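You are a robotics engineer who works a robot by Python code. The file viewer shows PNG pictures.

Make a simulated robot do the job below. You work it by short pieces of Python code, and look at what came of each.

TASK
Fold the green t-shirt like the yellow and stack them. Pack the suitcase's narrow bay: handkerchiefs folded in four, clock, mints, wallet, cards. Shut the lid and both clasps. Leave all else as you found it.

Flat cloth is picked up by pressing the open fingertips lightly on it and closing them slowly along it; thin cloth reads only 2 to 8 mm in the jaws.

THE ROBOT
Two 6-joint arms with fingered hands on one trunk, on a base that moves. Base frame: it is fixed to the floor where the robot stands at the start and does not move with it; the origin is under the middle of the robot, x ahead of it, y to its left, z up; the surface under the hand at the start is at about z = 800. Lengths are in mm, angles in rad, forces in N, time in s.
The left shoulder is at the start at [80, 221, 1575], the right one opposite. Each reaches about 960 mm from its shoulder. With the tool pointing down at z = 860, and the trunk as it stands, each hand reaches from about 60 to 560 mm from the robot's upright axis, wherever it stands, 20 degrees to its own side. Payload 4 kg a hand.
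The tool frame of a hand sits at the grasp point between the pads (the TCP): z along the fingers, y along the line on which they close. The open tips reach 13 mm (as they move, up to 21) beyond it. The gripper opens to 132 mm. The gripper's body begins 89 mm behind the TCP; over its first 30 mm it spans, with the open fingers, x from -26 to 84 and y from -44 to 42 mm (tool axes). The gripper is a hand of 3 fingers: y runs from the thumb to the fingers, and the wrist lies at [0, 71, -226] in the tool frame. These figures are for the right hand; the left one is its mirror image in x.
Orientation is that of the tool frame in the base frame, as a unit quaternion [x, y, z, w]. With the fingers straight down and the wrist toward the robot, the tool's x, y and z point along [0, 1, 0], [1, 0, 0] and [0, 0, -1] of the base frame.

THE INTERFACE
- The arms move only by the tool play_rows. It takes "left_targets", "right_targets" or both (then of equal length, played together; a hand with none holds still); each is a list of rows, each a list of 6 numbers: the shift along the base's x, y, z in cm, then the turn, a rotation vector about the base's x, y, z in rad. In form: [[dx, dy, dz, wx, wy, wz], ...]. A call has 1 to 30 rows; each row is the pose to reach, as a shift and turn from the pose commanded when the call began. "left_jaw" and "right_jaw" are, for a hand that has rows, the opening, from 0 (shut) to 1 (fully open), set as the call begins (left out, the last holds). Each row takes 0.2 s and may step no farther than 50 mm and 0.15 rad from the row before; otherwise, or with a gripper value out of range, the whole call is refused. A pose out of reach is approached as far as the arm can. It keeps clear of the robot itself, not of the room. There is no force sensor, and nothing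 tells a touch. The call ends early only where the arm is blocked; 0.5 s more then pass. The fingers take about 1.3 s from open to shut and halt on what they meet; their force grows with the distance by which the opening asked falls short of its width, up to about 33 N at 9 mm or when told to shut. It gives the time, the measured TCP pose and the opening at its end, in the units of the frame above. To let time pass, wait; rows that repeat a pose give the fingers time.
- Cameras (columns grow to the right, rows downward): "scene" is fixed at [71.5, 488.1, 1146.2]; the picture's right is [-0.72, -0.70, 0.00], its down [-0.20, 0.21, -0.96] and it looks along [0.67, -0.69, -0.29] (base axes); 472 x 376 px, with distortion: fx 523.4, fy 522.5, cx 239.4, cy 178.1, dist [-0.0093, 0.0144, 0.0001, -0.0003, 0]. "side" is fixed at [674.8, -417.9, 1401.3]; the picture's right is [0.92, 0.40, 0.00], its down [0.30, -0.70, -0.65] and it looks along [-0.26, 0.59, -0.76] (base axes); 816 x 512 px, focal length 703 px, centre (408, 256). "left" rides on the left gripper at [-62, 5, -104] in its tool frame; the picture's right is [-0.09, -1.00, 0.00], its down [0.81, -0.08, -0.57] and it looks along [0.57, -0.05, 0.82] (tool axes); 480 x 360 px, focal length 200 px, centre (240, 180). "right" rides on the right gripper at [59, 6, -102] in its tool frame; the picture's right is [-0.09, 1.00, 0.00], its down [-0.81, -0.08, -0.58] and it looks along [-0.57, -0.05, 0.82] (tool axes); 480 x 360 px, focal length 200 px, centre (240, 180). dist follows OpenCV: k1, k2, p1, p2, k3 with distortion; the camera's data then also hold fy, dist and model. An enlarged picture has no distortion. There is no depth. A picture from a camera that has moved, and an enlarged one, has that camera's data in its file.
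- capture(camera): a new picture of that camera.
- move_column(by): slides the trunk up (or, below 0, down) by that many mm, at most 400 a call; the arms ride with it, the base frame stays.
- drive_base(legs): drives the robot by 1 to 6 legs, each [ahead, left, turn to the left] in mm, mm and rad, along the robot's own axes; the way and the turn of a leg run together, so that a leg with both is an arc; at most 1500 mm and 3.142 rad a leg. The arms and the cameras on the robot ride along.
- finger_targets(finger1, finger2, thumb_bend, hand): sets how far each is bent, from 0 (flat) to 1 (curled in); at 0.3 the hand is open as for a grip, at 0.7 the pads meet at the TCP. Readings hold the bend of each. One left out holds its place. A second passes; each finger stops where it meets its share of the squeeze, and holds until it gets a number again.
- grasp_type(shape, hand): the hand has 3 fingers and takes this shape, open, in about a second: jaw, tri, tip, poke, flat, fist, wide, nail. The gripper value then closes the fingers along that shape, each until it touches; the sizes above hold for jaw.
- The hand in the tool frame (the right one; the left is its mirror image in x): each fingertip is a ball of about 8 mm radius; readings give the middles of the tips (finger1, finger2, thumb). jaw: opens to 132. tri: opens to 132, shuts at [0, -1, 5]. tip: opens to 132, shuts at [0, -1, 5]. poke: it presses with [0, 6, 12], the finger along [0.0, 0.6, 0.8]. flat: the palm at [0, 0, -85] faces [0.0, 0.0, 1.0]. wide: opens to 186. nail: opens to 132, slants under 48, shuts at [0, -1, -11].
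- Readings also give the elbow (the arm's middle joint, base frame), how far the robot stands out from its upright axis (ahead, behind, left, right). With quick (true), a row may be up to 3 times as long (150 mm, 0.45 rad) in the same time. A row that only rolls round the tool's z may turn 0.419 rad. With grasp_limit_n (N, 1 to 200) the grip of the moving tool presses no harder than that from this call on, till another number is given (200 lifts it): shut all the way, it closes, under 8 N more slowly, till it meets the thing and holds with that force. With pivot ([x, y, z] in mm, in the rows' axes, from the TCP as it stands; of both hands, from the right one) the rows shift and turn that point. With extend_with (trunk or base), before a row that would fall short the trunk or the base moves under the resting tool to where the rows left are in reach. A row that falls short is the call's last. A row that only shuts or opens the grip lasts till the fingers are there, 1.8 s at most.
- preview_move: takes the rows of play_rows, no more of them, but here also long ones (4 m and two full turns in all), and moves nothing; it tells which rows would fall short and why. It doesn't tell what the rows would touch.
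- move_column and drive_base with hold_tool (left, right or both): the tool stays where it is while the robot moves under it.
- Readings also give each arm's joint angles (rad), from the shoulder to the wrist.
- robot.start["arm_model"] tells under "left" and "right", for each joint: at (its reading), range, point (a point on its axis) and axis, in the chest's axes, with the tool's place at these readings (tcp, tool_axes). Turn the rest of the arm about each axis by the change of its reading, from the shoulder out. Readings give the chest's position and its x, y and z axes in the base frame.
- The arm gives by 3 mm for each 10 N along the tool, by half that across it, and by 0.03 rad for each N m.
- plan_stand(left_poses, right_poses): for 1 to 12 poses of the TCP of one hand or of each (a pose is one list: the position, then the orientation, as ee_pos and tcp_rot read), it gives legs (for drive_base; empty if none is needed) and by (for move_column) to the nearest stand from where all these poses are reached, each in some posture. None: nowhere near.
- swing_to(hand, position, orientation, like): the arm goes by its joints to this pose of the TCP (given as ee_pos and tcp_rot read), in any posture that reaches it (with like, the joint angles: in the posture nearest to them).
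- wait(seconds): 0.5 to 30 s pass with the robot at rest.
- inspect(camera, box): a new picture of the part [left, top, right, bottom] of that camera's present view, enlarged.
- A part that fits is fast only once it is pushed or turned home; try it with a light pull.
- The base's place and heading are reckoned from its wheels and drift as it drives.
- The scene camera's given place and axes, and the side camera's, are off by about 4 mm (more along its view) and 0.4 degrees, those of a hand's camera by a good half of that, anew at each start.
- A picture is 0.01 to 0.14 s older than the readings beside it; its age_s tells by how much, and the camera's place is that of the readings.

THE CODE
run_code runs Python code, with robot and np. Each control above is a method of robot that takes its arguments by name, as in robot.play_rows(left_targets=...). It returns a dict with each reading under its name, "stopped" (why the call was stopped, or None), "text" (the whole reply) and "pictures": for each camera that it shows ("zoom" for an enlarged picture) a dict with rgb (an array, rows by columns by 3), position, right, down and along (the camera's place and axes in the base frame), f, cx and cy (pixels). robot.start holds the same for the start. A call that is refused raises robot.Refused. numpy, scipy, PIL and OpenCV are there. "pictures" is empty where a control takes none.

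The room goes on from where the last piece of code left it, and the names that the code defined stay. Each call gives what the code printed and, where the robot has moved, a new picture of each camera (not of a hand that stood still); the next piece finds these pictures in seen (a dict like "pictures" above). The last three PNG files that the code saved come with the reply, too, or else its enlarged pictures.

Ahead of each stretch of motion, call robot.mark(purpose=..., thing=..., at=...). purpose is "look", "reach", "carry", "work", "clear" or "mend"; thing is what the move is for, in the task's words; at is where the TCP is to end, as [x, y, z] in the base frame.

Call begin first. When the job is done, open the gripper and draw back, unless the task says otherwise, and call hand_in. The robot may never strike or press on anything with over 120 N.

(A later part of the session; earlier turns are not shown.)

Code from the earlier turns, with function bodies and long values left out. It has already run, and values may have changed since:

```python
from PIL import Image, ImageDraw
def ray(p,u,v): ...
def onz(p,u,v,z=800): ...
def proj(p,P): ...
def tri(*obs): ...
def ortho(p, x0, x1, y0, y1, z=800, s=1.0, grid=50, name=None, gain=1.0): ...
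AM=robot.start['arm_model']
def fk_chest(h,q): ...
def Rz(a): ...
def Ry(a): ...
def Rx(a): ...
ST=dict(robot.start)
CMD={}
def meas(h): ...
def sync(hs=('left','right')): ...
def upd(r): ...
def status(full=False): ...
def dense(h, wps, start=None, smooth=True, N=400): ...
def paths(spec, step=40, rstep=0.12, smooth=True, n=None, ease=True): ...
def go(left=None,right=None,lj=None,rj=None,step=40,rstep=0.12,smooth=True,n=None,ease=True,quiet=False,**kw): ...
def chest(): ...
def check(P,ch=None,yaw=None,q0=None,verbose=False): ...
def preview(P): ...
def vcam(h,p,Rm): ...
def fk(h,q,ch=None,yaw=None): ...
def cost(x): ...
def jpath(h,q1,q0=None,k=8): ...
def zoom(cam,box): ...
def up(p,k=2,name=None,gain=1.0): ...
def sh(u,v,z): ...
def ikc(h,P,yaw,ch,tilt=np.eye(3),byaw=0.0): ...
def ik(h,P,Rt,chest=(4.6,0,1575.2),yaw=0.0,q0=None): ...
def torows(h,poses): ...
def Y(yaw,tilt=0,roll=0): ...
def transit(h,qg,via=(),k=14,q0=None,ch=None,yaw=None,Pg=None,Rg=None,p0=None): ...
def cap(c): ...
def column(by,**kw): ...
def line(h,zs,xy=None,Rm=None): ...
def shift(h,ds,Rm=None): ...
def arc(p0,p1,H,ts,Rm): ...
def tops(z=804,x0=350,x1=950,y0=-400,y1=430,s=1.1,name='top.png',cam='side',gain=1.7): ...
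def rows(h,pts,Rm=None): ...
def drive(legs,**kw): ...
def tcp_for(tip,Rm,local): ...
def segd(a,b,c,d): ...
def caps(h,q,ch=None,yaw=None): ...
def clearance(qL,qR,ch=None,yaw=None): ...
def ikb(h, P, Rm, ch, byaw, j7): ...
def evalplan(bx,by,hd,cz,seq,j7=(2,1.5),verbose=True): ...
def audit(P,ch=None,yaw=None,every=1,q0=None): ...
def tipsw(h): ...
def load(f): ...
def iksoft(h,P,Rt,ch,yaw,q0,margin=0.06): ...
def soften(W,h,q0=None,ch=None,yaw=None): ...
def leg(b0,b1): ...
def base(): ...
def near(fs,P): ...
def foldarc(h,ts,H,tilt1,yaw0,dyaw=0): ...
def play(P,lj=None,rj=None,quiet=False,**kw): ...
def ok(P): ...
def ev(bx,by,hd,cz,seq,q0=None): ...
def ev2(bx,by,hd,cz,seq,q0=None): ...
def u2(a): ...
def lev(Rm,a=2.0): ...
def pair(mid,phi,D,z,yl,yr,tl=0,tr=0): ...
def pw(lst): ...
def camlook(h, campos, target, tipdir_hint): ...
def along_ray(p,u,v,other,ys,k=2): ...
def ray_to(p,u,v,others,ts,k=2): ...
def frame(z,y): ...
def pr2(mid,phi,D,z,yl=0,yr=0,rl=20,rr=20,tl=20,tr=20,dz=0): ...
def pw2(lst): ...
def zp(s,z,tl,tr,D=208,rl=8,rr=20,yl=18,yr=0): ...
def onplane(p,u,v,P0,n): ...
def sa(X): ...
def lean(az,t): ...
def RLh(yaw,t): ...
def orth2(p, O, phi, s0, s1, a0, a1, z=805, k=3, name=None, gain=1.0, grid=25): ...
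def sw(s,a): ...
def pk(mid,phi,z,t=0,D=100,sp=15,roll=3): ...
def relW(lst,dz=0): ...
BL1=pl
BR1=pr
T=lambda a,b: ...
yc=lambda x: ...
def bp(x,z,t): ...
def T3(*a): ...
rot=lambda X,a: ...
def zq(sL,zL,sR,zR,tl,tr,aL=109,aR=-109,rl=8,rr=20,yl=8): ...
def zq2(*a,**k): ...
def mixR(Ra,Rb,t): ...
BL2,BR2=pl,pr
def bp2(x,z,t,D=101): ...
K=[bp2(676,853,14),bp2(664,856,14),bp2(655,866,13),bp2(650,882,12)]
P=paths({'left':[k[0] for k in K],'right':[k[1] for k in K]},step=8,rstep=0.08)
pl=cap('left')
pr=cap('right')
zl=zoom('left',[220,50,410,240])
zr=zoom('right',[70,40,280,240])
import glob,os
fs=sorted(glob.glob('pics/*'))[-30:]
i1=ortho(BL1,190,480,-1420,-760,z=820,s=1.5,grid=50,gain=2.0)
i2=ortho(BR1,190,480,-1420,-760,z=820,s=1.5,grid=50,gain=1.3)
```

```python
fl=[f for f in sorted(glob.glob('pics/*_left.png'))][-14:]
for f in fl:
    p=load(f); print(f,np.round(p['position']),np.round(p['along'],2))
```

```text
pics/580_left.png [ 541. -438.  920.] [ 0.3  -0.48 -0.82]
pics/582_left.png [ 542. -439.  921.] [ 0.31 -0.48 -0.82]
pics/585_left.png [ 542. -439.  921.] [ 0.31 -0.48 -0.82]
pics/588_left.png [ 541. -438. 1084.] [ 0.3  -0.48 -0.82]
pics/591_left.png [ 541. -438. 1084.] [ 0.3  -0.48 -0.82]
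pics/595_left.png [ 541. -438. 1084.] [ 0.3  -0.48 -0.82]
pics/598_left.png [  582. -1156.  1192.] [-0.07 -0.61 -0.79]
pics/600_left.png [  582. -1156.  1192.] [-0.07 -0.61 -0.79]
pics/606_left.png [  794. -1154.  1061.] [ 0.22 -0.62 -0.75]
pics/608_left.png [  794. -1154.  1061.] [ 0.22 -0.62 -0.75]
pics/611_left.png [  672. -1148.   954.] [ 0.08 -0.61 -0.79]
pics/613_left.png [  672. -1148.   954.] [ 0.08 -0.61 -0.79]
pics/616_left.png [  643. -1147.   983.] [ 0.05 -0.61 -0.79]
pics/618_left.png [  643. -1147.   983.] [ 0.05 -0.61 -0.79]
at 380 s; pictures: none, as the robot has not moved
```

```python
p=load('pics/591_left.png')
ortho(p,190,480,-1420,-760,z=820,s=1.5,grid=50,gain=2.0,name='a.png')
def tryp(h,xy,z,yaw,tilt,chz,bx=139.7,by=-982.5,bth=-0.033,roll=0):
    out=[]
    for j7 in (-2.4,-1.2,0,1.2,2.4):
        q,e=ikb(h,np.array([*xy,z]),Y(yaw,tilt,roll),[bx,by,chz],bth,j7)
        if e<1 and not any(np.abs(q-o).max()<0.05 for o in out): out.append(q)
    return [np.round(o,2).tolist() for o in out]
for chz in (1425,1500,1575):
    print('chest',chz)
    for nm,h,xy,yaws in [('clock','right',(284,-1152),(0,-90,-180,90)),('clock','left',(284,-1152),(0,-90,180)),('mints','right',(310,-1294),(-59,121)),('bayR','right',(520,-1300),(-92,88,0)),('wallet','left',(330,-880),(-50,130,40)),('cards','left',(345,-1030),(-98,82,-8))]:
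        for yw in yaws:
            print(' ',nm,h,yw,tryp(h,xy,822,yw,0,chz),'| high',tryp(h,xy,950,yw,0,chz))
```

```text
chest 1425
  clock right 0 [] | high []
  clock right -90 [[0.19, -0.84, 0.0, 2.23, 0.68, -1.58, 1.29]] | high []
  clock right -180 [[-1.52, -0.9, 0.0, 2.24, -0.71, -1.34, -1.48]] | high []
  clock right 90 [] | high []
  clock left 0 [[-1.21, 0.07, 0.0, 1.59, -2.45, 1.85, -1.77], [-1.21, 0.07, 0.0, 1.59, 0.69, -1.85, 1.38]] | high []
  clock left -90 [] | high []
  clock left 180 [[-1.56, 0.02, 0.0, 1.66, -0.7, -1.66, -1.62]] | high [[-1.56, 0.07, 0.0, 1.97, -0.76, -1.94, -1.87]]
  mints right -59 [] | high []
  mints right 121 [[0.37, -0.85, 0.0, 2.23, -0.52, -0.85, -2.27]] | high []
  bayR right -92 [[0.46, -0.09, 0.0, 1.76, -2.47, 1.94, -1.86], [0.46, -0.09, 0.0, 1.76, 0.67, -1.94, 1.28]] | high []
  bayR right 88 [[0.04, -0.18, 0.0, 1.85, -0.7, -1.63, -1.67]] | high [[0.04, -0.11, 0.0, 2.17, -0.75, -1.91, -1.93]]
  bayR right 0 [] | high []
  wallet left -50 [] | high []
  wallet left 130 [[-0.75, -0.81, 0.0, 2.22, 0.09, -0.72, 3.0]] | high []
  wallet left 40 [[-0.38, -0.56, 0.0, 2.12, 0.65, -1.86, 1.21]] | high []
  cards left -98 [] | high []
  cards left 82 [[-0.95, -0.39, 0.0, 2.02, 0.5, -1.13, 2.31]] | high [[-0.95, -0.34, 0.0, 2.36, 0.45, -1.48, 2.5]]
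  cards left -8 [] | high []
chest 1500
  clock right 0 [[-0.39, -0.56, 0.0, 1.9, 0.25, -1.99, 0.38]] | high []
  clock right -90 [[0.19, -0.76, 0.0, 1.97, 0.68, -1.44, 1.18]] | high [[0.19, -0.87, 0.0, 2.39, 0.68, -1.68, 1.37]]
  clock right -180 [[-1.52, -0.81, 0.0, 1.99, -0.75, -1.22, -1.36]] | high [[-1.52, -0.95, 0.0, 2.41, -0.7, -1.43, -1.57]]
  clock right 90 [[-1.06, -0.59, 0.0, 1.91, -0.36, -1.93, -0.56]] | high []
  clock left 0 [[-1.21, 0.1, 0.0, 1.33, -2.48, 1.67, -1.91], [-1.21, 0.1, 0.0, 1.33, 0.66, -1.67, 1.23]] | high [[-1.21, 0.08, 0.0, 1.73, -2.42, 1.97, -1.66], [-1.21, 0.08, 0.0, 1.73, 0.72, -1.97, 1.48]]
  clock left -90 [] | high []
  clock left 180 [[-1.56, 0.04, 0.0, 1.41, -0.7, -1.49, -1.47], [-1.56, 0.04, 0.0, 1.41, 2.44, 1.49, 1.67]] | high [[-1.56, 0.02, 0.0, 1.8, -0.71, -1.78, -1.72]]
  mints right -59 [] | high []
  mints right 121 [[0.37, -0.77, 0.0, 1.98, -0.62, -0.71, -2.14]] | high [[0.37, -0.89, 0.0, 2.4, -0.48, -0.97, -2.35]]
  bayR right -92 [[0.46, -0.06, 0.0, 1.52, -2.51, 1.77, -2.0], [0.46, -0.06, 0.0, 1.52, 0.63, -1.77, 1.14]] | high []
  bayR right 88 [[0.04, -0.16, 0.0, 1.61, -0.7, -1.46, -1.53]] | high [[0.04, -0.17, 0.0, 2.0, -0.71, -1.74, -1.77]]
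  bayR right 0 [] | high []
  wallet left -50 [] | high []
  wallet left 130 [[-0.76, -0.74, 0.0, 1.97, 0.11, -0.54, 2.99]] | high []
  wallet left 40 [[-0.38, -0.51, 0.0, 1.88, 0.62, -1.69, 1.08]] | high [[-0.38, -0.56, 0.0, 2.28, 0.68, -1.98, 1.3]]
  cards left -98 [] | high []
  cards left 82 [[-0.95, -0.36, 0.0, 1.78, 0.56, -0.94, 2.19]] | high [[-0.95, -0.39, 0.0, 2.17, 0.47, -1.26, 2.39]]
  cards left -8 [[-0.93, -0.1, 0.0, 1.56, -2.61, 1.93, -2.25], [-0.93, -0.1, 0.0, 1.56, 0.53, -1.93, 0.89]] | high []
chest 1575
  clock right 0 [[-0.39, -0.48, 0.0, 1.62, 0.23, -1.8, 0.33]] | high []
  clock right -90 [[0.19, -0.65, 0.0, 1.69, 0.71, -1.3, 1.06]] | high [[0.19, -0.82, 0.0, 2.15, 0.68, -1.53, 1.26]]
  clock right -180 [[-1.53, -0.7, 0.0, 1.7, -0.8, -1.1, -1.23]] | high [[-1.52, -0.88, 0.0, 2.17, -0.72, -1.3, -1.45]]
  clock right 90 [[-1.06, -0.5, 0.0, 1.63, -0.34, -1.74, -0.49]] | high []
  clock left 0 [[-1.21, 0.19, 0.0, 0.98, -2.48, 1.47, -2.07], [-1.21, 0.19, 0.0, 0.98, 0.66, -1.47, 1.07]] | high [[-1.21, 0.08, 0.0, 1.52, -2.46, 1.8, -1.81], [-1.21, 0.08, 0.0, 1.52, 0.68, -1.8, 1.33]]
  clock left -90 [[-1.41, 0.4, 0.0, 0.67, -0.08, -1.77, -0.12]] | high []
  clock left 180 [[-1.57, 0.12, 0.0, 1.07, -0.73, -1.3, -1.3], [-1.57, 0.12, 0.0, 1.07, 2.42, 1.3, 1.84]] | high [[-1.56, 0.02, 0.0, 1.59, -0.7, -1.62, -1.57], [-1.56, 0.02, 0.0, 1.59, 2.45, 1.62, 1.57]]
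  mints right -59 [[0.79, -0.37, 0.0, 1.55, 0.13, -1.87, 0.2]] | high []
  mints right 121 [[0.37, -0.67, 0.0, 1.69, -0.77, -0.57, -1.95]] | high [[0.37, -0.83, 0.0, 2.16, -0.55, -0.81, -2.24]]
  bayR right -92 [[0.46, 0.01, 0.0, 1.21, -2.53, 1.57, -2.14], [0.46, 0.01, 0.0, 1.21, 0.61, -1.57, 1.0]] | high [[0.46, -0.08, 0.0, 1.7, -2.49, 1.89, -1.9], [0.46, -0.08, 0.0, 1.7, 0.65, -1.89, 1.24]]
  bayR right 88 [[0.04, -0.09, 0.0, 1.31, -0.73, -1.28, -1.37], [0.04, -0.09, 0.0, 1.31, 2.41, 1.28, 1.77]] | high [[0.04, -0.18, 0.0, 1.79, -0.7, -1.58, -1.63]]
  bayR right 0 [[0.21, 0.14, 0.0, 1.05, -0.16, -1.87, -0.24]] | high []
  wallet left -50 [[-0.81, -0.31, 0.0, 1.51, -0.02, -1.9, -0.03]] | high []
  wallet left 130 [[-0.76, -0.63, 0.0, 1.68, 0.15, -0.36, 2.94]] | high [[-0.75, -0.79, 0.0, 2.15, 0.09, -0.67, 3.0]]
  wallet left 40 [[-0.38, -0.43, 0.0, 1.59, 0.62, -1.53, 0.97]] | high [[-0.38, -0.55, 0.0, 2.05, 0.64, -1.81, 1.17]]
  cards left -98 [[-1.22, 0.02, 0.0, 1.2, -0.3, -1.85, -0.45]] | high []
  cards left 82 [[-0.95, -0.29, 0.0, 1.49, 0.67, -0.77, 2.02]] | high [[-0.95, -0.39, 0.0, 1.96, 0.51, -1.07, 2.28]]
  cards left -8 [[-0.93, -0.03, 0.0, 1.25, -2.64, 1.72, -2.37], [-0.93, -0.03, 0.0, 1.25, 0.5, -1.72, 0.77]] | high []
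at 380 s; pictures: a.png
```

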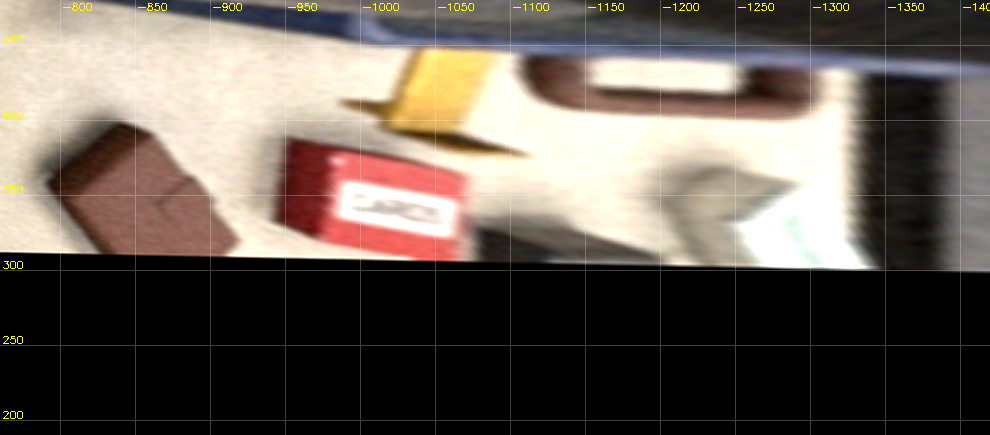

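```python
ch=np.array([139.7,-982.5,1575.]); byw=-0.033
q0={h:np.array(ST[h+'_joint angles']) for h in CMD}
def sol(h,P,Rm,j7,ch=ch,yw=byw):
    q,e=ikb(h,np.array(P,float),Rm,ch,yw,j7); return q,e
for z,t in [(900,0),(900,5),(920,8),(930,10)]:
    q,e=sol('right',(284,-1152,z),Y(0,t),0.3); print('R',z,t,np.round(q,2),round(e,1))
for z in (822,900,930,960):
    q,e=sol('left',(335,-865,z),Y(-142,0),-1.3); print('L',z,np.round(q,2),round(e,1))
for chz in (1575,1540,1515,1500):
    q,e=sol('left',(558,-1208,826),Y(177.4,0),-2.2,ch=[139.7,-982.5,chz]); print('Lbay',chz,np.round(q,2),round(e,1))
```

```text
R 900 0 [-0.39 -0.57  0.    1.91  0.25 -2.    0.38] 0.0
R 900 5 [-0.44 -0.62  0.    1.95  0.24 -1.9   0.42] 0.0
R 920 8 [-0.47 -0.67  0.    2.04  0.24 -1.88  0.46] 0.0
R 930 10 [-0.5  -0.7   0.    2.08  0.24 -1.86  0.48] 0.0
L 822 [-1.17 -0.48  0.    1.62 -0.67 -1.42 -1.07] 0.0
L 900 [-1.17 -0.57  0.    1.91 -0.66 -1.58 -1.2 ] 0.0
L 930 [-1.17 -0.59  0.    2.02 -0.66 -1.64 -1.25] 0.0
L 960 [-1.17 -0.61  0.    2.11 -0.67 -1.71 -1.3 ] 0.0
Lbay 1575 [-0.99  0.62  0.    0.3  -0.94 -0.7  -1.48] 11.2
Lbay 1540 [-1.    0.54  0.    0.57 -0.79 -0.85 -1.7 ] 0.0
Lbay 1515 [-1.    0.46  0.    0.78 -0.72 -0.95 -1.81] 0.0
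Lbay 1500 [-1.    0.44  0.    0.87 -0.69 -1.   -1.86] 0.0
at 380 s; pictures: none, as the robot has not moved
```

```python
robot.mark(purpose='clear',thing='brown handkerchief',at=[652,-1215,1032])
column(150)
c,yw=chest()
PgR=np.array([286,-1148,905.]); RgR=Y(0,6); qR,e=ikb('right',PgR,RgR,c,yw,0.3); print(e)
PgL=np.array([335,-861,960.]); RgL=Y(-142,0); qL,e=ikb('left',PgL,RgL,c,yw,-1.3); print(e)
WR=transit('right',qR,via=[(480,-1290,1030),(345,-1205,985)],k=14,Pg=PgR,Rg=RgR)
WL=transit('left',qL,via=[(520,-1060,1030),(400,-925,1000)],k=14,Pg=PgL,Rg=RgL)
P=paths({'left':WL,'right':WR},step=42,rstep=0.14)
print(len(P['left']),ok(P)); q=audit(P,every=2)
```

```text
t=382.4 base=[138.8, -982.5, -0.033] chest=[139.6, -982.6, 1574.7] stopped=None
 left p=[  652.6 -1215.   1030.7] d=[ 0.3 -4.7 -0.8] dR=0.007 w=31.8 q=[-0.9   0.39  0.    1.28 -0.62 -0.95 -2.34]
 right p=[  647.  -1317.3  1029. ] d=[-0.7 -6.1 -2.5] dR=0.004 w=31.5 q=[ 0.37 -0.09  0.    1.88  0.56 -1.04  2.43]
6.9733955142945905e-12
2.5789688980650037e-12
right hand would fall short: row 7, 8, 9, 10, 11, 12, 13, 14, 15, 16, 17, 18, 19, 20, 21, 22, 23 (row 7: the arm would meet the robot's body; short by 6.0 mm and 0.035 rad; another posture of the arm reaches the last pose; with extend_with the robot looks for a place from which the rows are in reach)

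23 False
0  l [  642. -1198.  1031.] z[ 0.2 -0.1 -1. ] e0 dq0.08 low1053 | r [  632. -1311.  1031.] z[ 0.2  0.  -1. ] e0 dq0.05 low1054 | (23, 'neck-neck')
2  l [  605. -1156.  1031.] z[ 0.2 -0.1 -1. ] e0 dq0.11 low1053 | r [  578. -1307.  1031.] z[ 0.2 -0.1 -1. ] e0 dq0.12 low1057 | (52, 'wrist-wrist')
4  l [  568. -1114.  1031.] z[ 0.2 -0.2 -1. ] e0 dq0.09 low1054 | r [  527. -1300.  1031.] z[ 0.2 -0.2 -1. ] e0 dq0.12 low1057 | (74, 'wrist-wrist')
6  l [  531. -1072.  1030.] z[ 0.2 -0.2 -1. ] e0 dq0.07 low1054 | r [  478. -1289.  1030.] z[ 0.2 -0.3 -0.9] e0 dq0.11 low1050 | (95, 'wrist-wrist')
8  l [  497. -1034.  1028.] z[ 0.1 -0.2 -1. ] e0 dq0.05 low1054 | r [  436. -1272.  1024.] z[ 0.2 -0.4 -0.9] e0 dq0.10 low1040 | (110, 'wrist-wrist')
10  l [  468. -1001.  1022.] z[ 0.1 -0.2 -1. ] e0 dq0.05 low1050 | r [  401. -1249.  1013.] z[ 0.2 -0.3 -0.9] e0 dq0.08 low1028 | (116, 'wrist-wrist')
12  l [ 443. -972. 1015.] z[ 0.1 -0.2 -1. ] e0 dq0.04 low1043 | r [  372. -1227.  1000.] z[ 0.2 -0.3 -0.9] e0 dq0.08 low1015 | (120, 'wrist-wrist')
14  l [ 418. -945. 1007.] z[ 0.1 -0.2 -1. ] e0 dq0.04 low1035 | r [  348. -1207.   987.] z[ 0.3 -0.2 -0.9] e0 dq0.08 low1003 | (123, 'wrist-wrist')
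16  l [ 395. -919.  998.] z[ 0.  -0.1 -1. ] e0 dq0.04 low1026 | r [  327. -1190.   970.] z[ 0.2 -0.2 -1. ] e0 dq0.07 low988 | (125, 'wrist-wrist')
18  l [ 372. -897.  986.] z[ 0.  -0.1 -1. ] e0 dq0.04 low1015 | r [  310. -1174.   949.] z[ 0.2 -0.1 -1. ] e0 dq0.07 low970 | (123, 'wrist-wrist')
20  l [ 351. -876.  972.] z[ 0. -0. -1.] e0 dq0.04 low1001 | r [  296. -1159.   925.] z[ 0.2 -0.  -1. ] e0 dq0.07 low949 | (118, 'wrist-wrist')
22  l [ 335. -861.  960.] z[-0.  0. -1.] e0 dq0.02 low990 | r [  286. -1148.   905.] z[ 0.1 -0.  -1. ] e0 dq0.03 low932 | (114, 'wrist-wrist')
at 382 s; pictures: scene, right, left, side
```

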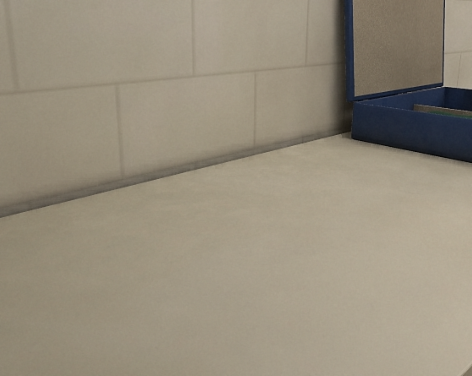

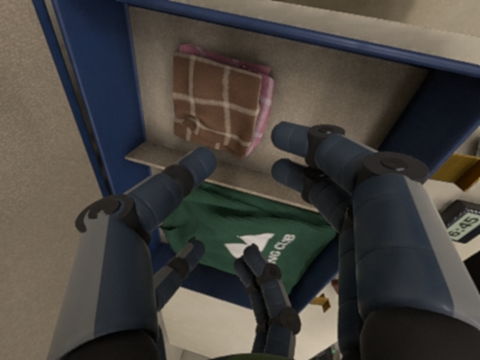

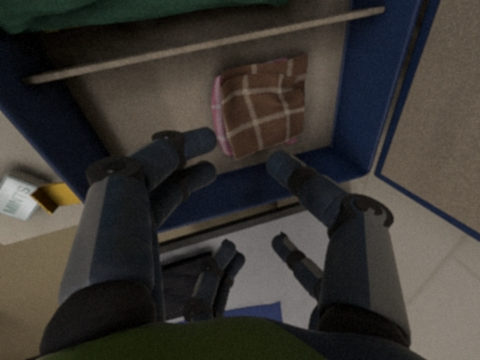

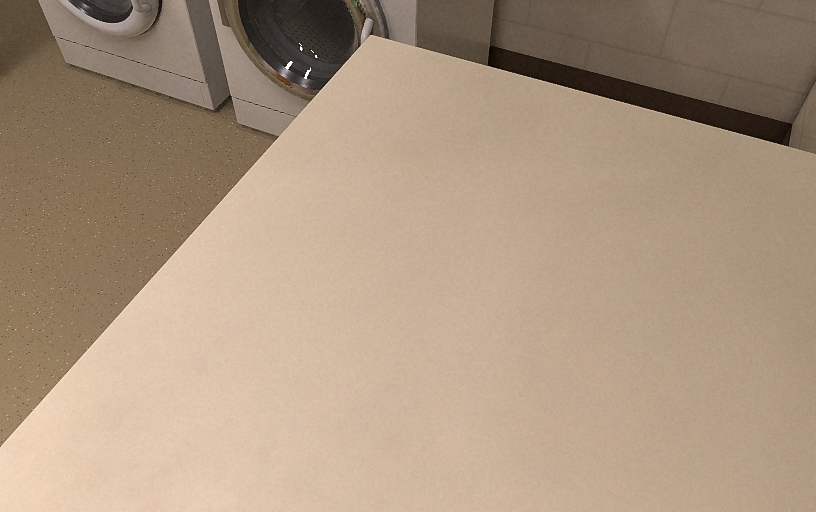

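```python
def elb(h,q):
    return np.round(fk_chest(h,q)[2][3])
q=np.array(ST['right_joint angles'])
for i in range(8):
    q,e=ik('right',*P['right'][i],c,yw,q); print(i+1,np.round(q,2),elb('right',q))
def prev1(h,W):
    t=robot.preview_move(**{h+'_targets':torows(h,W[:30])})['text']
    return 'OK' if 'every row is in reach' in t else t.split('fingertips')[0][:260]
for nm,Pg,Rg,j7 in [('mints low',(310,-1294,817),Y(-59),0.2),('mints 900',(310,-1294,900),Y(-59,0)@Rx(0),0.2),('bay low',(512,-1286,826),Y(-92.6),1.0),('bay high',(512,-1286,960),Y(-92.6),1.0),('rim high',(440,-1286,960),Y(-80),1.0)]:
    q,e=ikb('right',np.array(Pg,float),Rg,c,yw,j7); print(nm,np.round(q,2),round(e,1),elb('right',q))
print({k:v for k,v in ST.items() if 'stands' in k or 'elbow' in k or 'out' in k})
```

```text
1 [ 0.35 -0.12  0.    1.91  0.54 -1.07  2.38] [  70. -219. -377.]
2 [ 0.35 -0.18  0.    1.98  0.53 -1.12  2.25] [  49. -211. -375.]
3 [ 0.34 -0.24  0.    2.05  0.51 -1.17  2.14] [  26. -203. -373.]
4 [ 0.34 -0.3   0.    2.1   0.49 -1.22  2.02] [   4. -196. -369.]
5 [ 0.33 -0.36  0.    2.16  0.48 -1.27  1.91] [ -17. -189. -364.]
6 [ 0.32 -0.42  0.    2.2   0.46 -1.32  1.79] [ -37. -184. -357.]
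7 [ 0.31 -0.48  0.    2.24  0.44 -1.37  1.68] [ -57. -179. -350.]
8 [ 0.29 -0.53  0.    2.27  0.42 -1.41  1.57] [ -75. -175. -342.]
mints low [ 0.8  -0.36  0.    1.53  0.13 -1.86  0.2 ] 0.0 [   8. -151. -364.]
mints 900 [ 0.78 -0.48  0.    1.86  0.15 -2.01  0.24] 12.7 [ -24. -122. -349.]
bay low [ 0.43 -0.04  0.    1.27  0.63 -1.57  1.04] 0.0 [  99. -231. -376.]
bay high [ 0.43 -0.12  0.    1.76  0.67 -1.89  1.29] 0.0 [  69. -217. -376.]
rim high [ 0.5  -0.28  0.    1.9   0.57 -2.01  1.02] 9.6 [  18. -188. -371.]
{'left_elbow': [330.0, -904.0, 1242.0], 'right_elbow': [215.0, -1206.0, 1198.0], 'stands out': [580.0, 290.0, 320.0, 420.0], "right joints allow a turn about the tool's z of": [0.349, -1.571], "left joints allow a turn about the tool's z of": [0.349, -1.396], 'left hand out of reach, approached as far as the arm can': "row 5 (row 5: the arm would meet the robot's body; short by 10.0 mm and 0.0 rad)"}
at 382 s; pictures: none, as the robot has not moved
```

```python
WR=transit('right',qR,via=[(585,-1240,1015),(490,-1175,980),(370,-1150,950)],k=14,Pg=PgR,Rg=RgR)
P=paths({'left':WL,'right':WR},step=42,rstep=0.14)
print(len(P['left']),ok(P)); q=audit(P,every=2)
q=np.array(ST['right_joint angles'])
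for i in range(len(P['right'])):
    q,e=ik('right',*P['right'][i],c,yw,q)
    if i%3==0: print(i+1,np.round(q,2),elb('right',q))
route=P['right'][2::3]+[P['right'][-1],(np.array([284,-1150,818.]),Y(0)),(np.array([310,-1294,850.]),Y(-59)),(np.array([310,-1294,817.]),Y(-59)),(np.array([310,-1294,860.]),Y(-59)),(np.array([340,-1290,920.]),Y(-62)@Rx(10))]
print(len(route),prev1('right',route))
```

```text
23 True
0  l [  644. -1201.  1031.] z[ 0.2 -0.1 -1. ] e0 dq0.06 low1053 | r [  641. -1302.  1030.] z[ 0.2  0.  -1. ] e0 dq0.05 low1053 | (12, 'neck-neck')
2  l [  617. -1170.  1031.] z[ 0.2 -0.1 -1. ] e0 dq0.08 low1053 | r [  618. -1273.  1024.] z[ 0.2 -0.1 -1. ] e0 dq0.09 low1050 | (9, 'neck-neck')
4  l [  589. -1138.  1031.] z[ 0.2 -0.2 -1. ] e0 dq0.07 low1053 | r [  591. -1246.  1017.] z[ 0.2 -0.2 -1. ] e0 dq0.09 low1045 | (10, 'neck-neck')
6  l [  561. -1106.  1031.] z[ 0.2 -0.2 -1. ] e0 dq0.06 low1054 | r [  563. -1221.  1008.] z[ 0.2 -0.2 -1. ] e0 dq0.09 low1032 | (14, 'neck-neck')
8  l [  533. -1075.  1030.] z[ 0.2 -0.2 -1. ] e0 dq0.05 low1054 | r [  534. -1199.   996.] z[ 0.2 -0.3 -0.9] e0 dq0.08 low1017 | (24, 'neck-neck')
10  l [  506. -1044.  1029.] z[ 0.1 -0.2 -1. ] e0 dq0.05 low1055 | r [  503. -1180.   984.] z[ 0.3 -0.3 -0.9] e0 dq0.09 low1002 | (31, 'fing-neck')
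12  l [  477. -1011.  1024.] z[ 0.1 -0.2 -1. ] e0 dq0.05 low1051 | r [  468. -1168.   974.] z[ 0.3 -0.3 -0.9] e0 dq0.09 low990 | (50, 'fing-neck')
14  l [ 448. -978. 1017.] z[ 0.1 -0.2 -1. ] e0 dq0.05 low1045 | r [  429. -1158.   966.] z[ 0.3 -0.2 -0.9] e0 dq0.09 low980 | (64, 'wrist-wrist')
16  l [ 419. -945. 1007.] z[ 0.1 -0.2 -1. ] e0 dq0.05 low1035 | r [  390. -1152.   956.] z[ 0.3 -0.2 -0.9] e0 dq0.09 low972 | (78, 'wrist-wrist')
18  l [ 388. -913.  995.] z[ 0.  -0.1 -1. ] e0 dq0.05 low1023 | r [  350. -1149.   942.] z[ 0.3 -0.1 -1. ] e0 dq0.10 low961 | (94, 'wrist-wrist')
20  l [ 357. -882.  976.] z[ 0.  -0.1 -1. ] e0 dq0.05 low1005 | r [  313. -1148.   922.] z[ 0.2 -0.  -1. ] e0 dq0.09 low945 | (106, 'wrist-wrist')
22  l [ 335. -861.  960.] z[-0.  0. -1.] e0 dq0.03 low990 | r [  286. -1148.   905.] z[ 0.1 -0.  -1. ] e0 dq0.04 low932 | (114, 'wrist-wrist')
1 [ 0.33 -0.1   0.    1.89  0.54 -1.06  2.4 ] [  77. -221. -377.]
4 [ 0.2  -0.19  0.    1.98  0.51 -1.18  2.12] [  44. -214. -375.]
7 [ 0.07 -0.28  0.    2.03  0.47 -1.29  1.86] [   9. -216. -371.]
10 [-0.06 -0.36  0.    2.06  0.43 -1.4   1.61] [ -21. -227. -364.]
13 [-0.18 -0.46  0.    2.09  0.39 -1.51  1.34] [ -53. -244. -353.]
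16 [-0.28 -0.55  0.    2.12  0.35 -1.63  1.07] [ -82. -267. -339.]
19 [-0.37 -0.62  0.    2.1   0.31 -1.75  0.78] [ -99. -288. -327.]
22 [-0.45 -0.63  0.    2.    0.26 -1.87  0.5 ] [ -95. -304. -325.]
13 right hand would fall short: row 2, 3, 4, 5, 6, 10, 11, 12, 13 (row 2: the arm would meet the other arm; short by 32.0 mm and 0.227 rad; the last pose is in reach with the trunk moved by -700.0 mm; with extend_with the robot looks for a place from which the ro
at 382 s; pictures: scene, side
```

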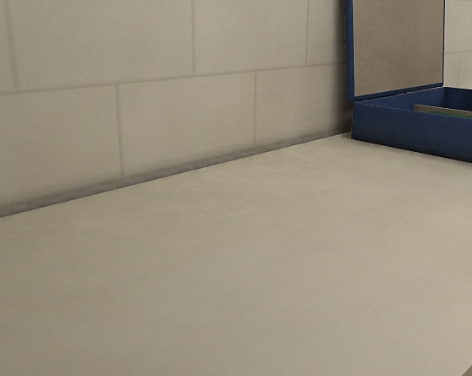

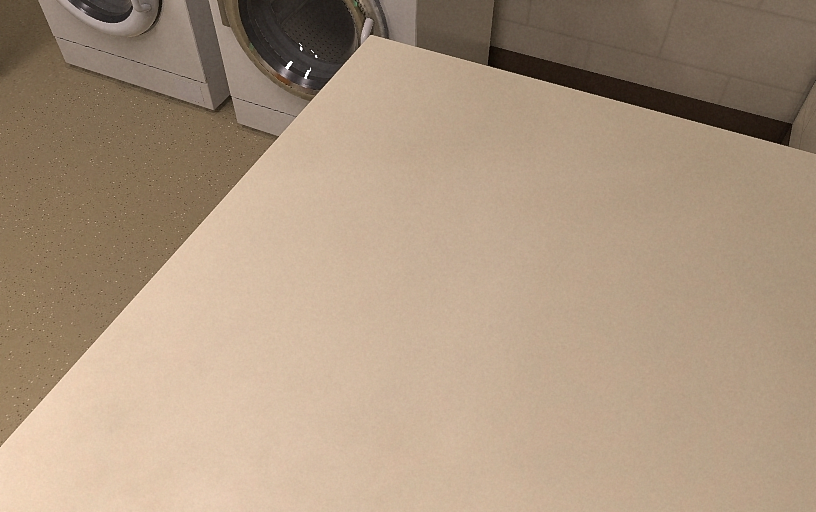

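```python
def prev2(WLs,WRs):
    n=max(len(WLs),len(WRs)); WLs=list(WLs)+[WLs[-1]]*(n-len(WLs)); WRs=list(WRs)+[WRs[-1]]*(n-len(WRs))
    t=robot.preview_move(left_targets=torows('left',WLs),right_targets=torows('right',WRs))['text']
    return 'OK' if 'every row is in reach' in t else t.split('fingertips')[0][:420]
l0=P['left'][2::3]+[P['left'][-1]]; r0=P['right'][2::3]+[P['right'][-1]]
A_=lambda x,y,z,Rm:(np.array([x,y,z],float),Rm)
print(prev2(l0,r0+[A_(284,-1150,818,Y(0)),A_(310,-1230,825,Y(-30)),A_(310,-1294,817,Y(-59))]))
print(prev2(l0,r0+[A_(284,-1150,818,Y(0)),A_(310,-1230,825,Y(-30)),A_(310,-1294,817,Y(-59)),A_(310,-1294,845,Y(-59))]))
print(prev2(l0,r0+[A_(284,-1150,818,Y(0)),A_(310,-1230,825,Y(-30)),A_(310,-1294,817,Y(-59)),A_(310,-1294,870,Y(-59))]))
```

```text
OK
OK
OK
at 382 s; pictures: scene, side
```

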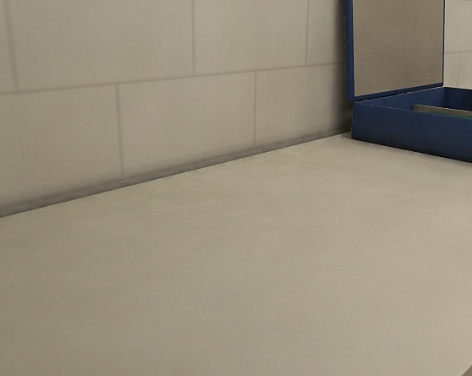

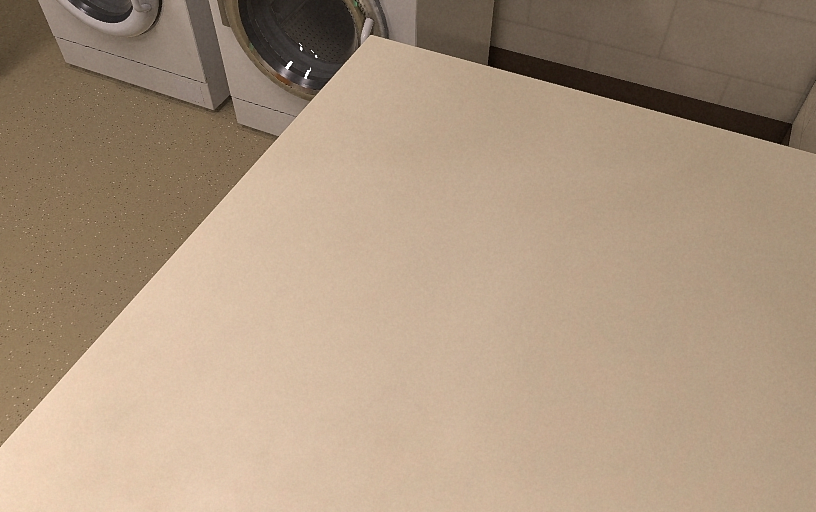

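```python
PL=paths({'left':WL},step=34,rstep=0.14)['left']; PR=paths({'right':WR},step=42,rstep=0.14)['right']
print(len(PL),len(PR))
def pad(Pd):
    n=max(len(v) for v in Pd.values())
    return {h:list(v)+[v[-1]]*(n-len(v)) for h,v in Pd.items()}
P=pad({'left':PL,'right':PR})
assert ok(P); audit(P,every=3)
robot.mark(purpose='reach',thing='clock',at=[284,-1152,818])
play(P,lj=0.98,rj=0.6,grasp_limit_n=15)
pl=cap('left'); pr=cap('right'); up(pl,2,'a.png',2.0); up(pr,2,'b.png',1.2)
```

```text
16 23
0  l [  640. -1196.  1031.] z[ 0.2 -0.1 -1. ] e0 dq0.09 low1053 | r [  641. -1302.  1030.] z[ 0.2  0.  -1. ] e0 dq0.05 low1053 | (19, 'neck-neck')
3  l [  576. -1124.  1031.] z[ 0.2 -0.2 -1. ] e0 dq0.10 low1054 | r [  605. -1259.  1021.] z[ 0.2 -0.1 -1. ] e0 dq0.09 low1047 | (46, 'neck-neck')
6  l [  513. -1052.  1030.] z[ 0.1 -0.2 -1. ] e0 dq0.08 low1055 | r [  563. -1221.  1008.] z[ 0.2 -0.2 -1. ] e0 dq0.09 low1032 | (77, 'neck-neck')
9  l [ 450. -980. 1017.] z[ 0.1 -0.2 -1. ] e0 dq0.07 low1046 | r [  519. -1189.   990.] z[ 0.2 -0.3 -0.9] e0 dq0.08 low1009 | (111, 'neck-neck')
12  l [ 387. -911.  994.] z[ 0.  -0.1 -1. ] e0 dq0.07 low1022 | r [  468. -1168.   974.] z[ 0.3 -0.3 -0.9] e0 dq0.09 low990 | (133, 'wrist-wrist')
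15  l [ 335. -861.  960.] z[-0.  0. -1.] e0 dq0.05 low990 | r [  410. -1154.   961.] z[ 0.3 -0.2 -0.9] e0 dq0.09 low976 | (138, 'wrist-wrist')
18  l [ 335. -861.  960.] z[-0.  0. -1.] e0 dq0.00 low990 | r [  350. -1149.   942.] z[ 0.3 -0.1 -1. ] e0 dq0.10 low961 | (123, 'wrist-wrist')
21  l [ 335. -861.  960.] z[-0.  0. -1.] e0 dq0.00 low990 | r [  295. -1148.   911.] z[ 0.1 -0.  -1. ] e0 dq0.10 low936 | (115, 'wrist-wrist')
22  l [ 335. -861.  960.] z[-0.  0. -1.] e0 dq0.00 low990 | r [  286. -1148.   905.] z[ 0.1 -0.  -1. ] e0 dq0.04 low932 | (114, 'wrist-wrist')
t=388.6 base=[138.8, -982.5, -0.033] chest=[137.2, -980.6, 1574.7] stopped=None
 left p=[ 335.2 -865.9  960. ] d=[ 0.2 -4.9  0. ] dR=0.002 w=129.8 q=[-1.18 -0.61  0.    2.11 -0.67 -1.72 -1.29]
 right p=[  286.6 -1153.9   903.8] d=[ 0.6 -5.9 -1.2] dR=0.003 w=79.4 q=[-0.42 -0.63  0.    1.98  0.22 -1.9   0.39]
at 389 s; pictures: scene, right, left, side, a.png, b.png
```

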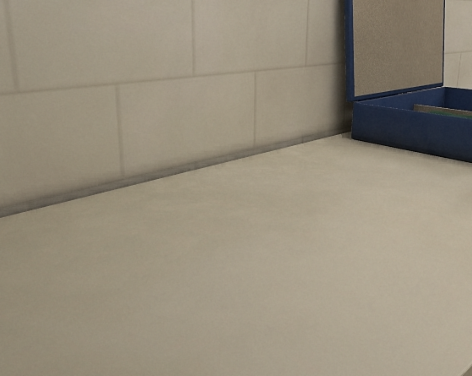

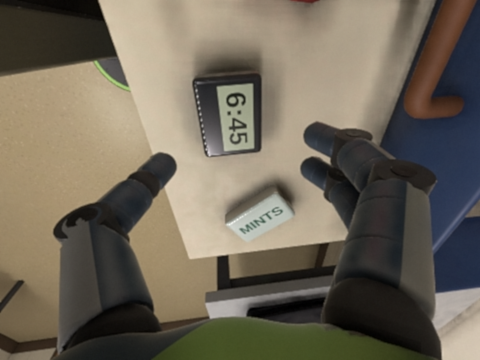

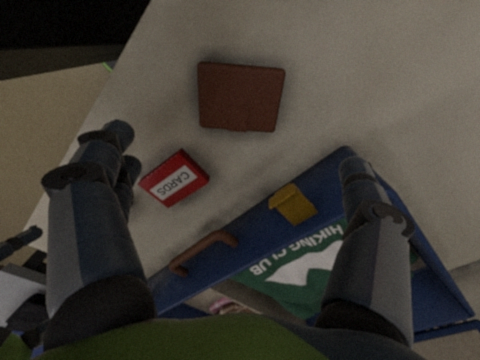

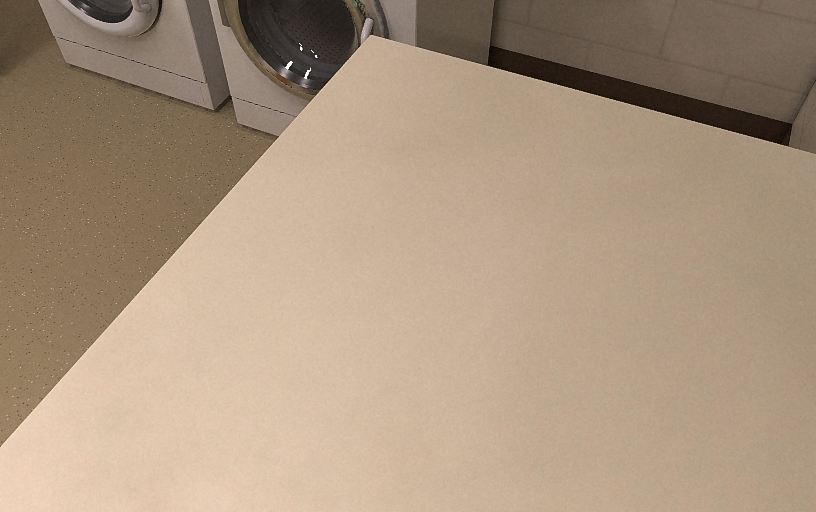

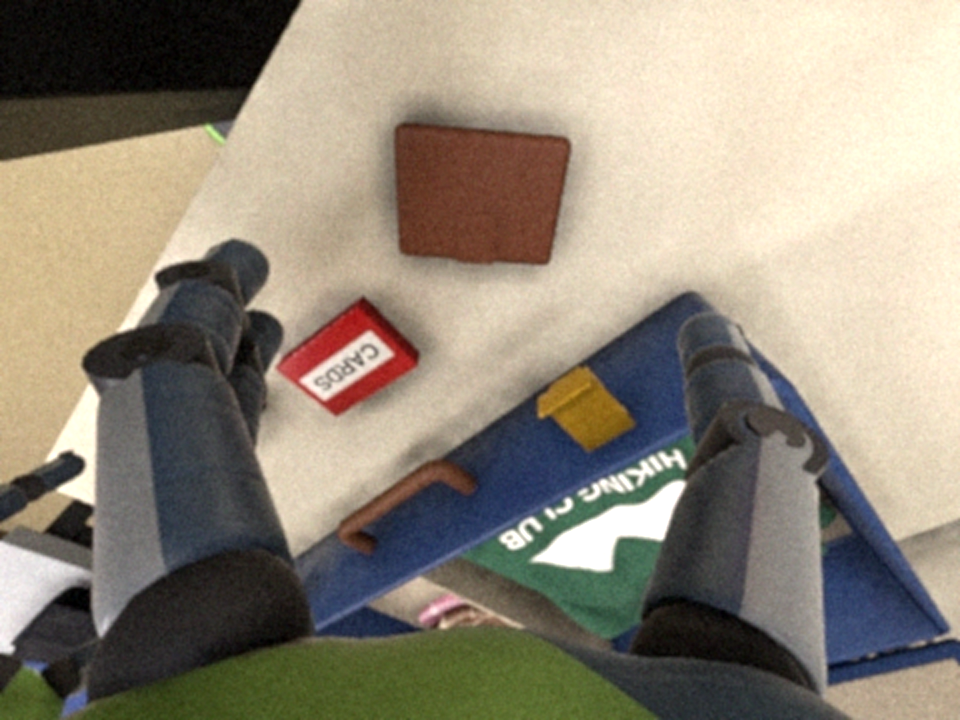

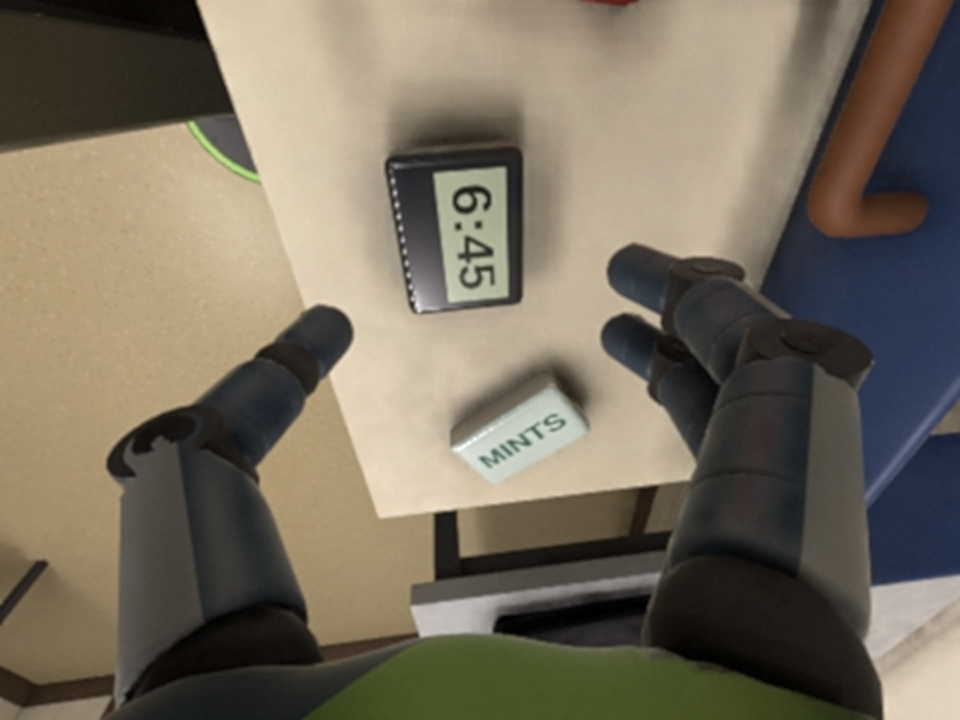

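```python
CL,CR=pl,pr
print('clock disp',T3((pr,434,172),(BL2,27,108)),T3((pr,448,303),(BL2,87,193)),T3((pr,507,166),(BL2,62,101)),T3((pr,509,297),(BL2,120,184)))
print('mints',T3((pr,497,482),(BL2,216,335)),T3((pr,588,432),(BL2,258,287)),T3((pr,451,448),(BL2,171,310)))
for z in (821,824):
    C=np.array([onz(pr,u/2,v/2,z) for u,v in [(386,157),(522,147),(522,304),(412,314)]]); print(z,np.round(C[:,:2]).tolist(),np.round(C.mean(0),1))
for z in (818,822):
    C=np.array([onz(pl,u/2,v/2,z) for u,v in [(395,124),(571,138),(549,264),(401,254)]]); print('wallet',z,np.round(C[:,:2]).tolist(),np.round(C.mean(0),1),np.round(np.linalg.norm(C-np.roll(C,1,0),axis=1)))
print('wallet tri',T3((pl,571,138),(BR2,587,519)),T3((pl,549,264),(BR2,573,491)))
i1=ortho(pl,200,480,-1100,-760,z=820,s=1.5,grid=25,gain=2.0); i2=ortho(pr,200,480,-1420,-1080,z=822,s=1.5,grid=25,gain=1.2)
Image.fromarray(np.hstack([i1,i2])).save('a.png')
zc=zoom('left',[240,160,360,250]); up(zc,2,'b.png',2.0); ZC1=zc
```

```text
clock disp (array([  279.6, -1123.6,   823.5]), [0.0, 0.0]) (array([  277.3, -1183.2,   826.5]), [0.1, 0.1]) (array([  309.8, -1124.7,   827.6]), [0.8, 0.8]) (array([  307.9, -1183.1,   828.2]), [0.3, 0.3])
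mints (array([  292.1, -1331.7,   823.6]), [1.0, 1.0]) (array([  358.1, -1295.1,   820.3]), [0.6, 0.6]) (array([  263.6, -1296.6,   817.8]), [1.1, 1.1])
821 [[261.0, -1116.0], [318.0, -1118.0], [315.0, -1192.0], [258.0, -1190.0]] [  287.9 -1154.1   821. ]
824 [[261.0, -1116.0], [317.0, -1118.0], [315.0, -1191.0], [258.0, -1188.0]] [  287.8 -1153.1   824. ]
wallet 818 [[273.0, -864.0], [346.0, -804.0], [392.0, -859.0], [318.0, -920.0]] [ 332.3 -861.7  818. ] [72. 95. 72. 95.]
wallet 822 [[273.0, -863.0], [345.0, -804.0], [390.0, -859.0], [318.0, -918.0]] [ 331.6 -861.   822. ] [71. 94. 71. 94.]
wallet tri (array([ 350.3, -802.1,  808.4]), [2.2, 2.2]) (array([ 394.3, -862.6,  805.1]), [3.0, 3.0])
at 389 s; pictures: a.png, b.png
```

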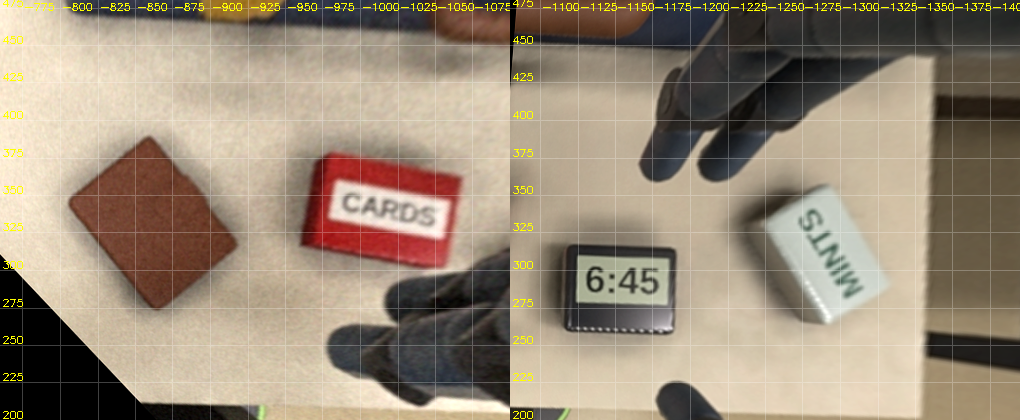

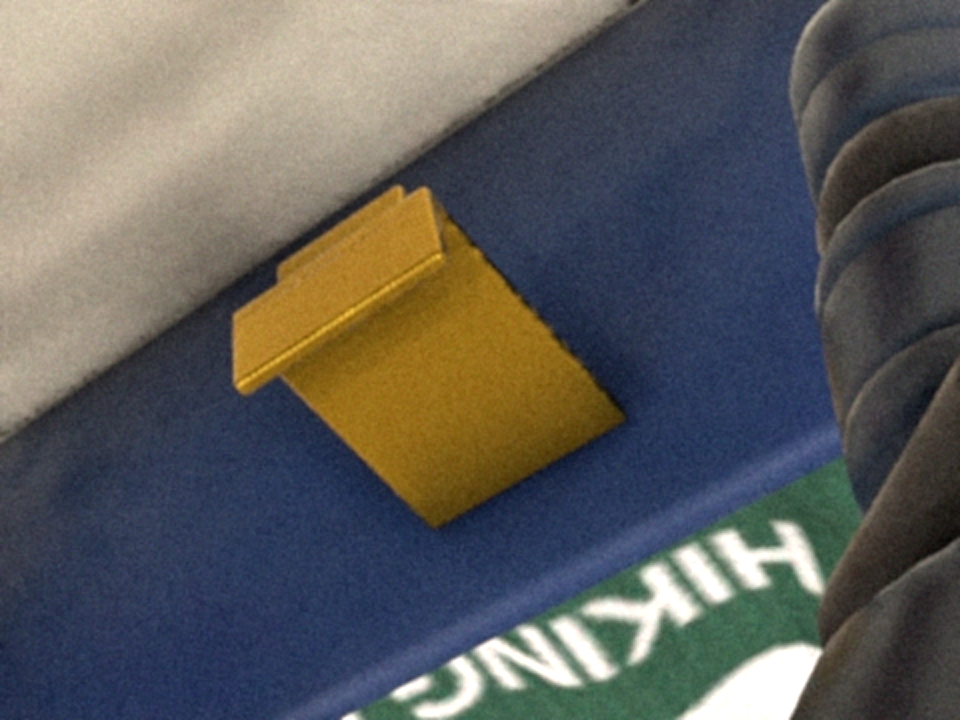

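```python
g=np.array([287,-1153+5.5,819.5]); Rg=Y(-2,0)
P=paths({'right':[(g+[0,0,40],Y(-2,1.5)),(g,Rg)]},step=22,rstep=0.08)
assert ok(P)
robot.mark(purpose='reach',thing='clock',at=[287,-1153,818])
play(P); print(tipsw('right'))
play({'right':[CMD['right']]},rj=0,grasp_limit_n=15); status(True)
pr=cap('right'); up(pr,2,'b.png',1.2)
```

```text
t=390.3 base=[138.8, -982.5, -0.033] chest=[137.4, -980.4, 1574.7] stopped=None
 left p=[ 334.8 -866.2  959.7] d=[-0.2 -5.2 -0.3] dR=0.002 w=129.8 q=[-1.18 -0.6   0.    2.11 -0.67 -1.72 -1.29]
 right p=[  286.8 -1153.5   818.2] d=[-0.2 -6.  -1.3] dR=0.006 w=79.4 q=[-0.35 -0.48  0.    1.61  0.22 -1.79  0.32]
[[  334.93 -1143.52   812.34]
 [  333.73 -1167.4    812.13]
 [  237.45 -1151.53   813.46]]
t=392.0 base=[138.8, -982.5, -0.033] chest=[137.5, -980.5, 1574.7] stopped=None
 left p=[ 334.8 -866.2  959.8] d=[-0.2 -5.2 -0.2] dR=0.002 w=129.8 q=[-1.18 -0.6   0.    2.11 -0.67 -1.72 -1.29]
 right p=[  286.9 -1153.4   817.9] d=[-0.1 -5.9 -1.6] dR=0.006 w=54.9 q=[-0.35 -0.48  0.    1.61  0.22 -1.79  0.32]
t=392.0 base=[138.8, -982.5, -0.033] chest=[137.5, -980.5, 1574.7] stopped=None
 left p=[ 334.8 -866.2  959.8] d=[-0.2 -5.2 -0.2] dR=0.002 w=129.8 q=[-1.18 -0.6   0.    2.11 -0.67 -1.72 -1.29]
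   tips=[[-12.8, 72.4, 5.5], [12.3, 71.5, 4.8], [0.3, -74.0, 4.0]] bend=[0.31, 0.31, 0.3]
 right p=[  286.9 -1153.4   817.9] d=[-0.1 -5.9 -1.6] dR=0.006 w=54.9 q=[-0.35 -0.48  0.    1.61  0.22 -1.79  0.32]
   tips=[[11.6, 36.0, 5.0], [-12.2, 36.2, 4.8], [-0.1, -35.1, 4.3]] bend=[0.53, 0.53, 0.53]
at 392 s; pictures: scene, right, side, b.png
```

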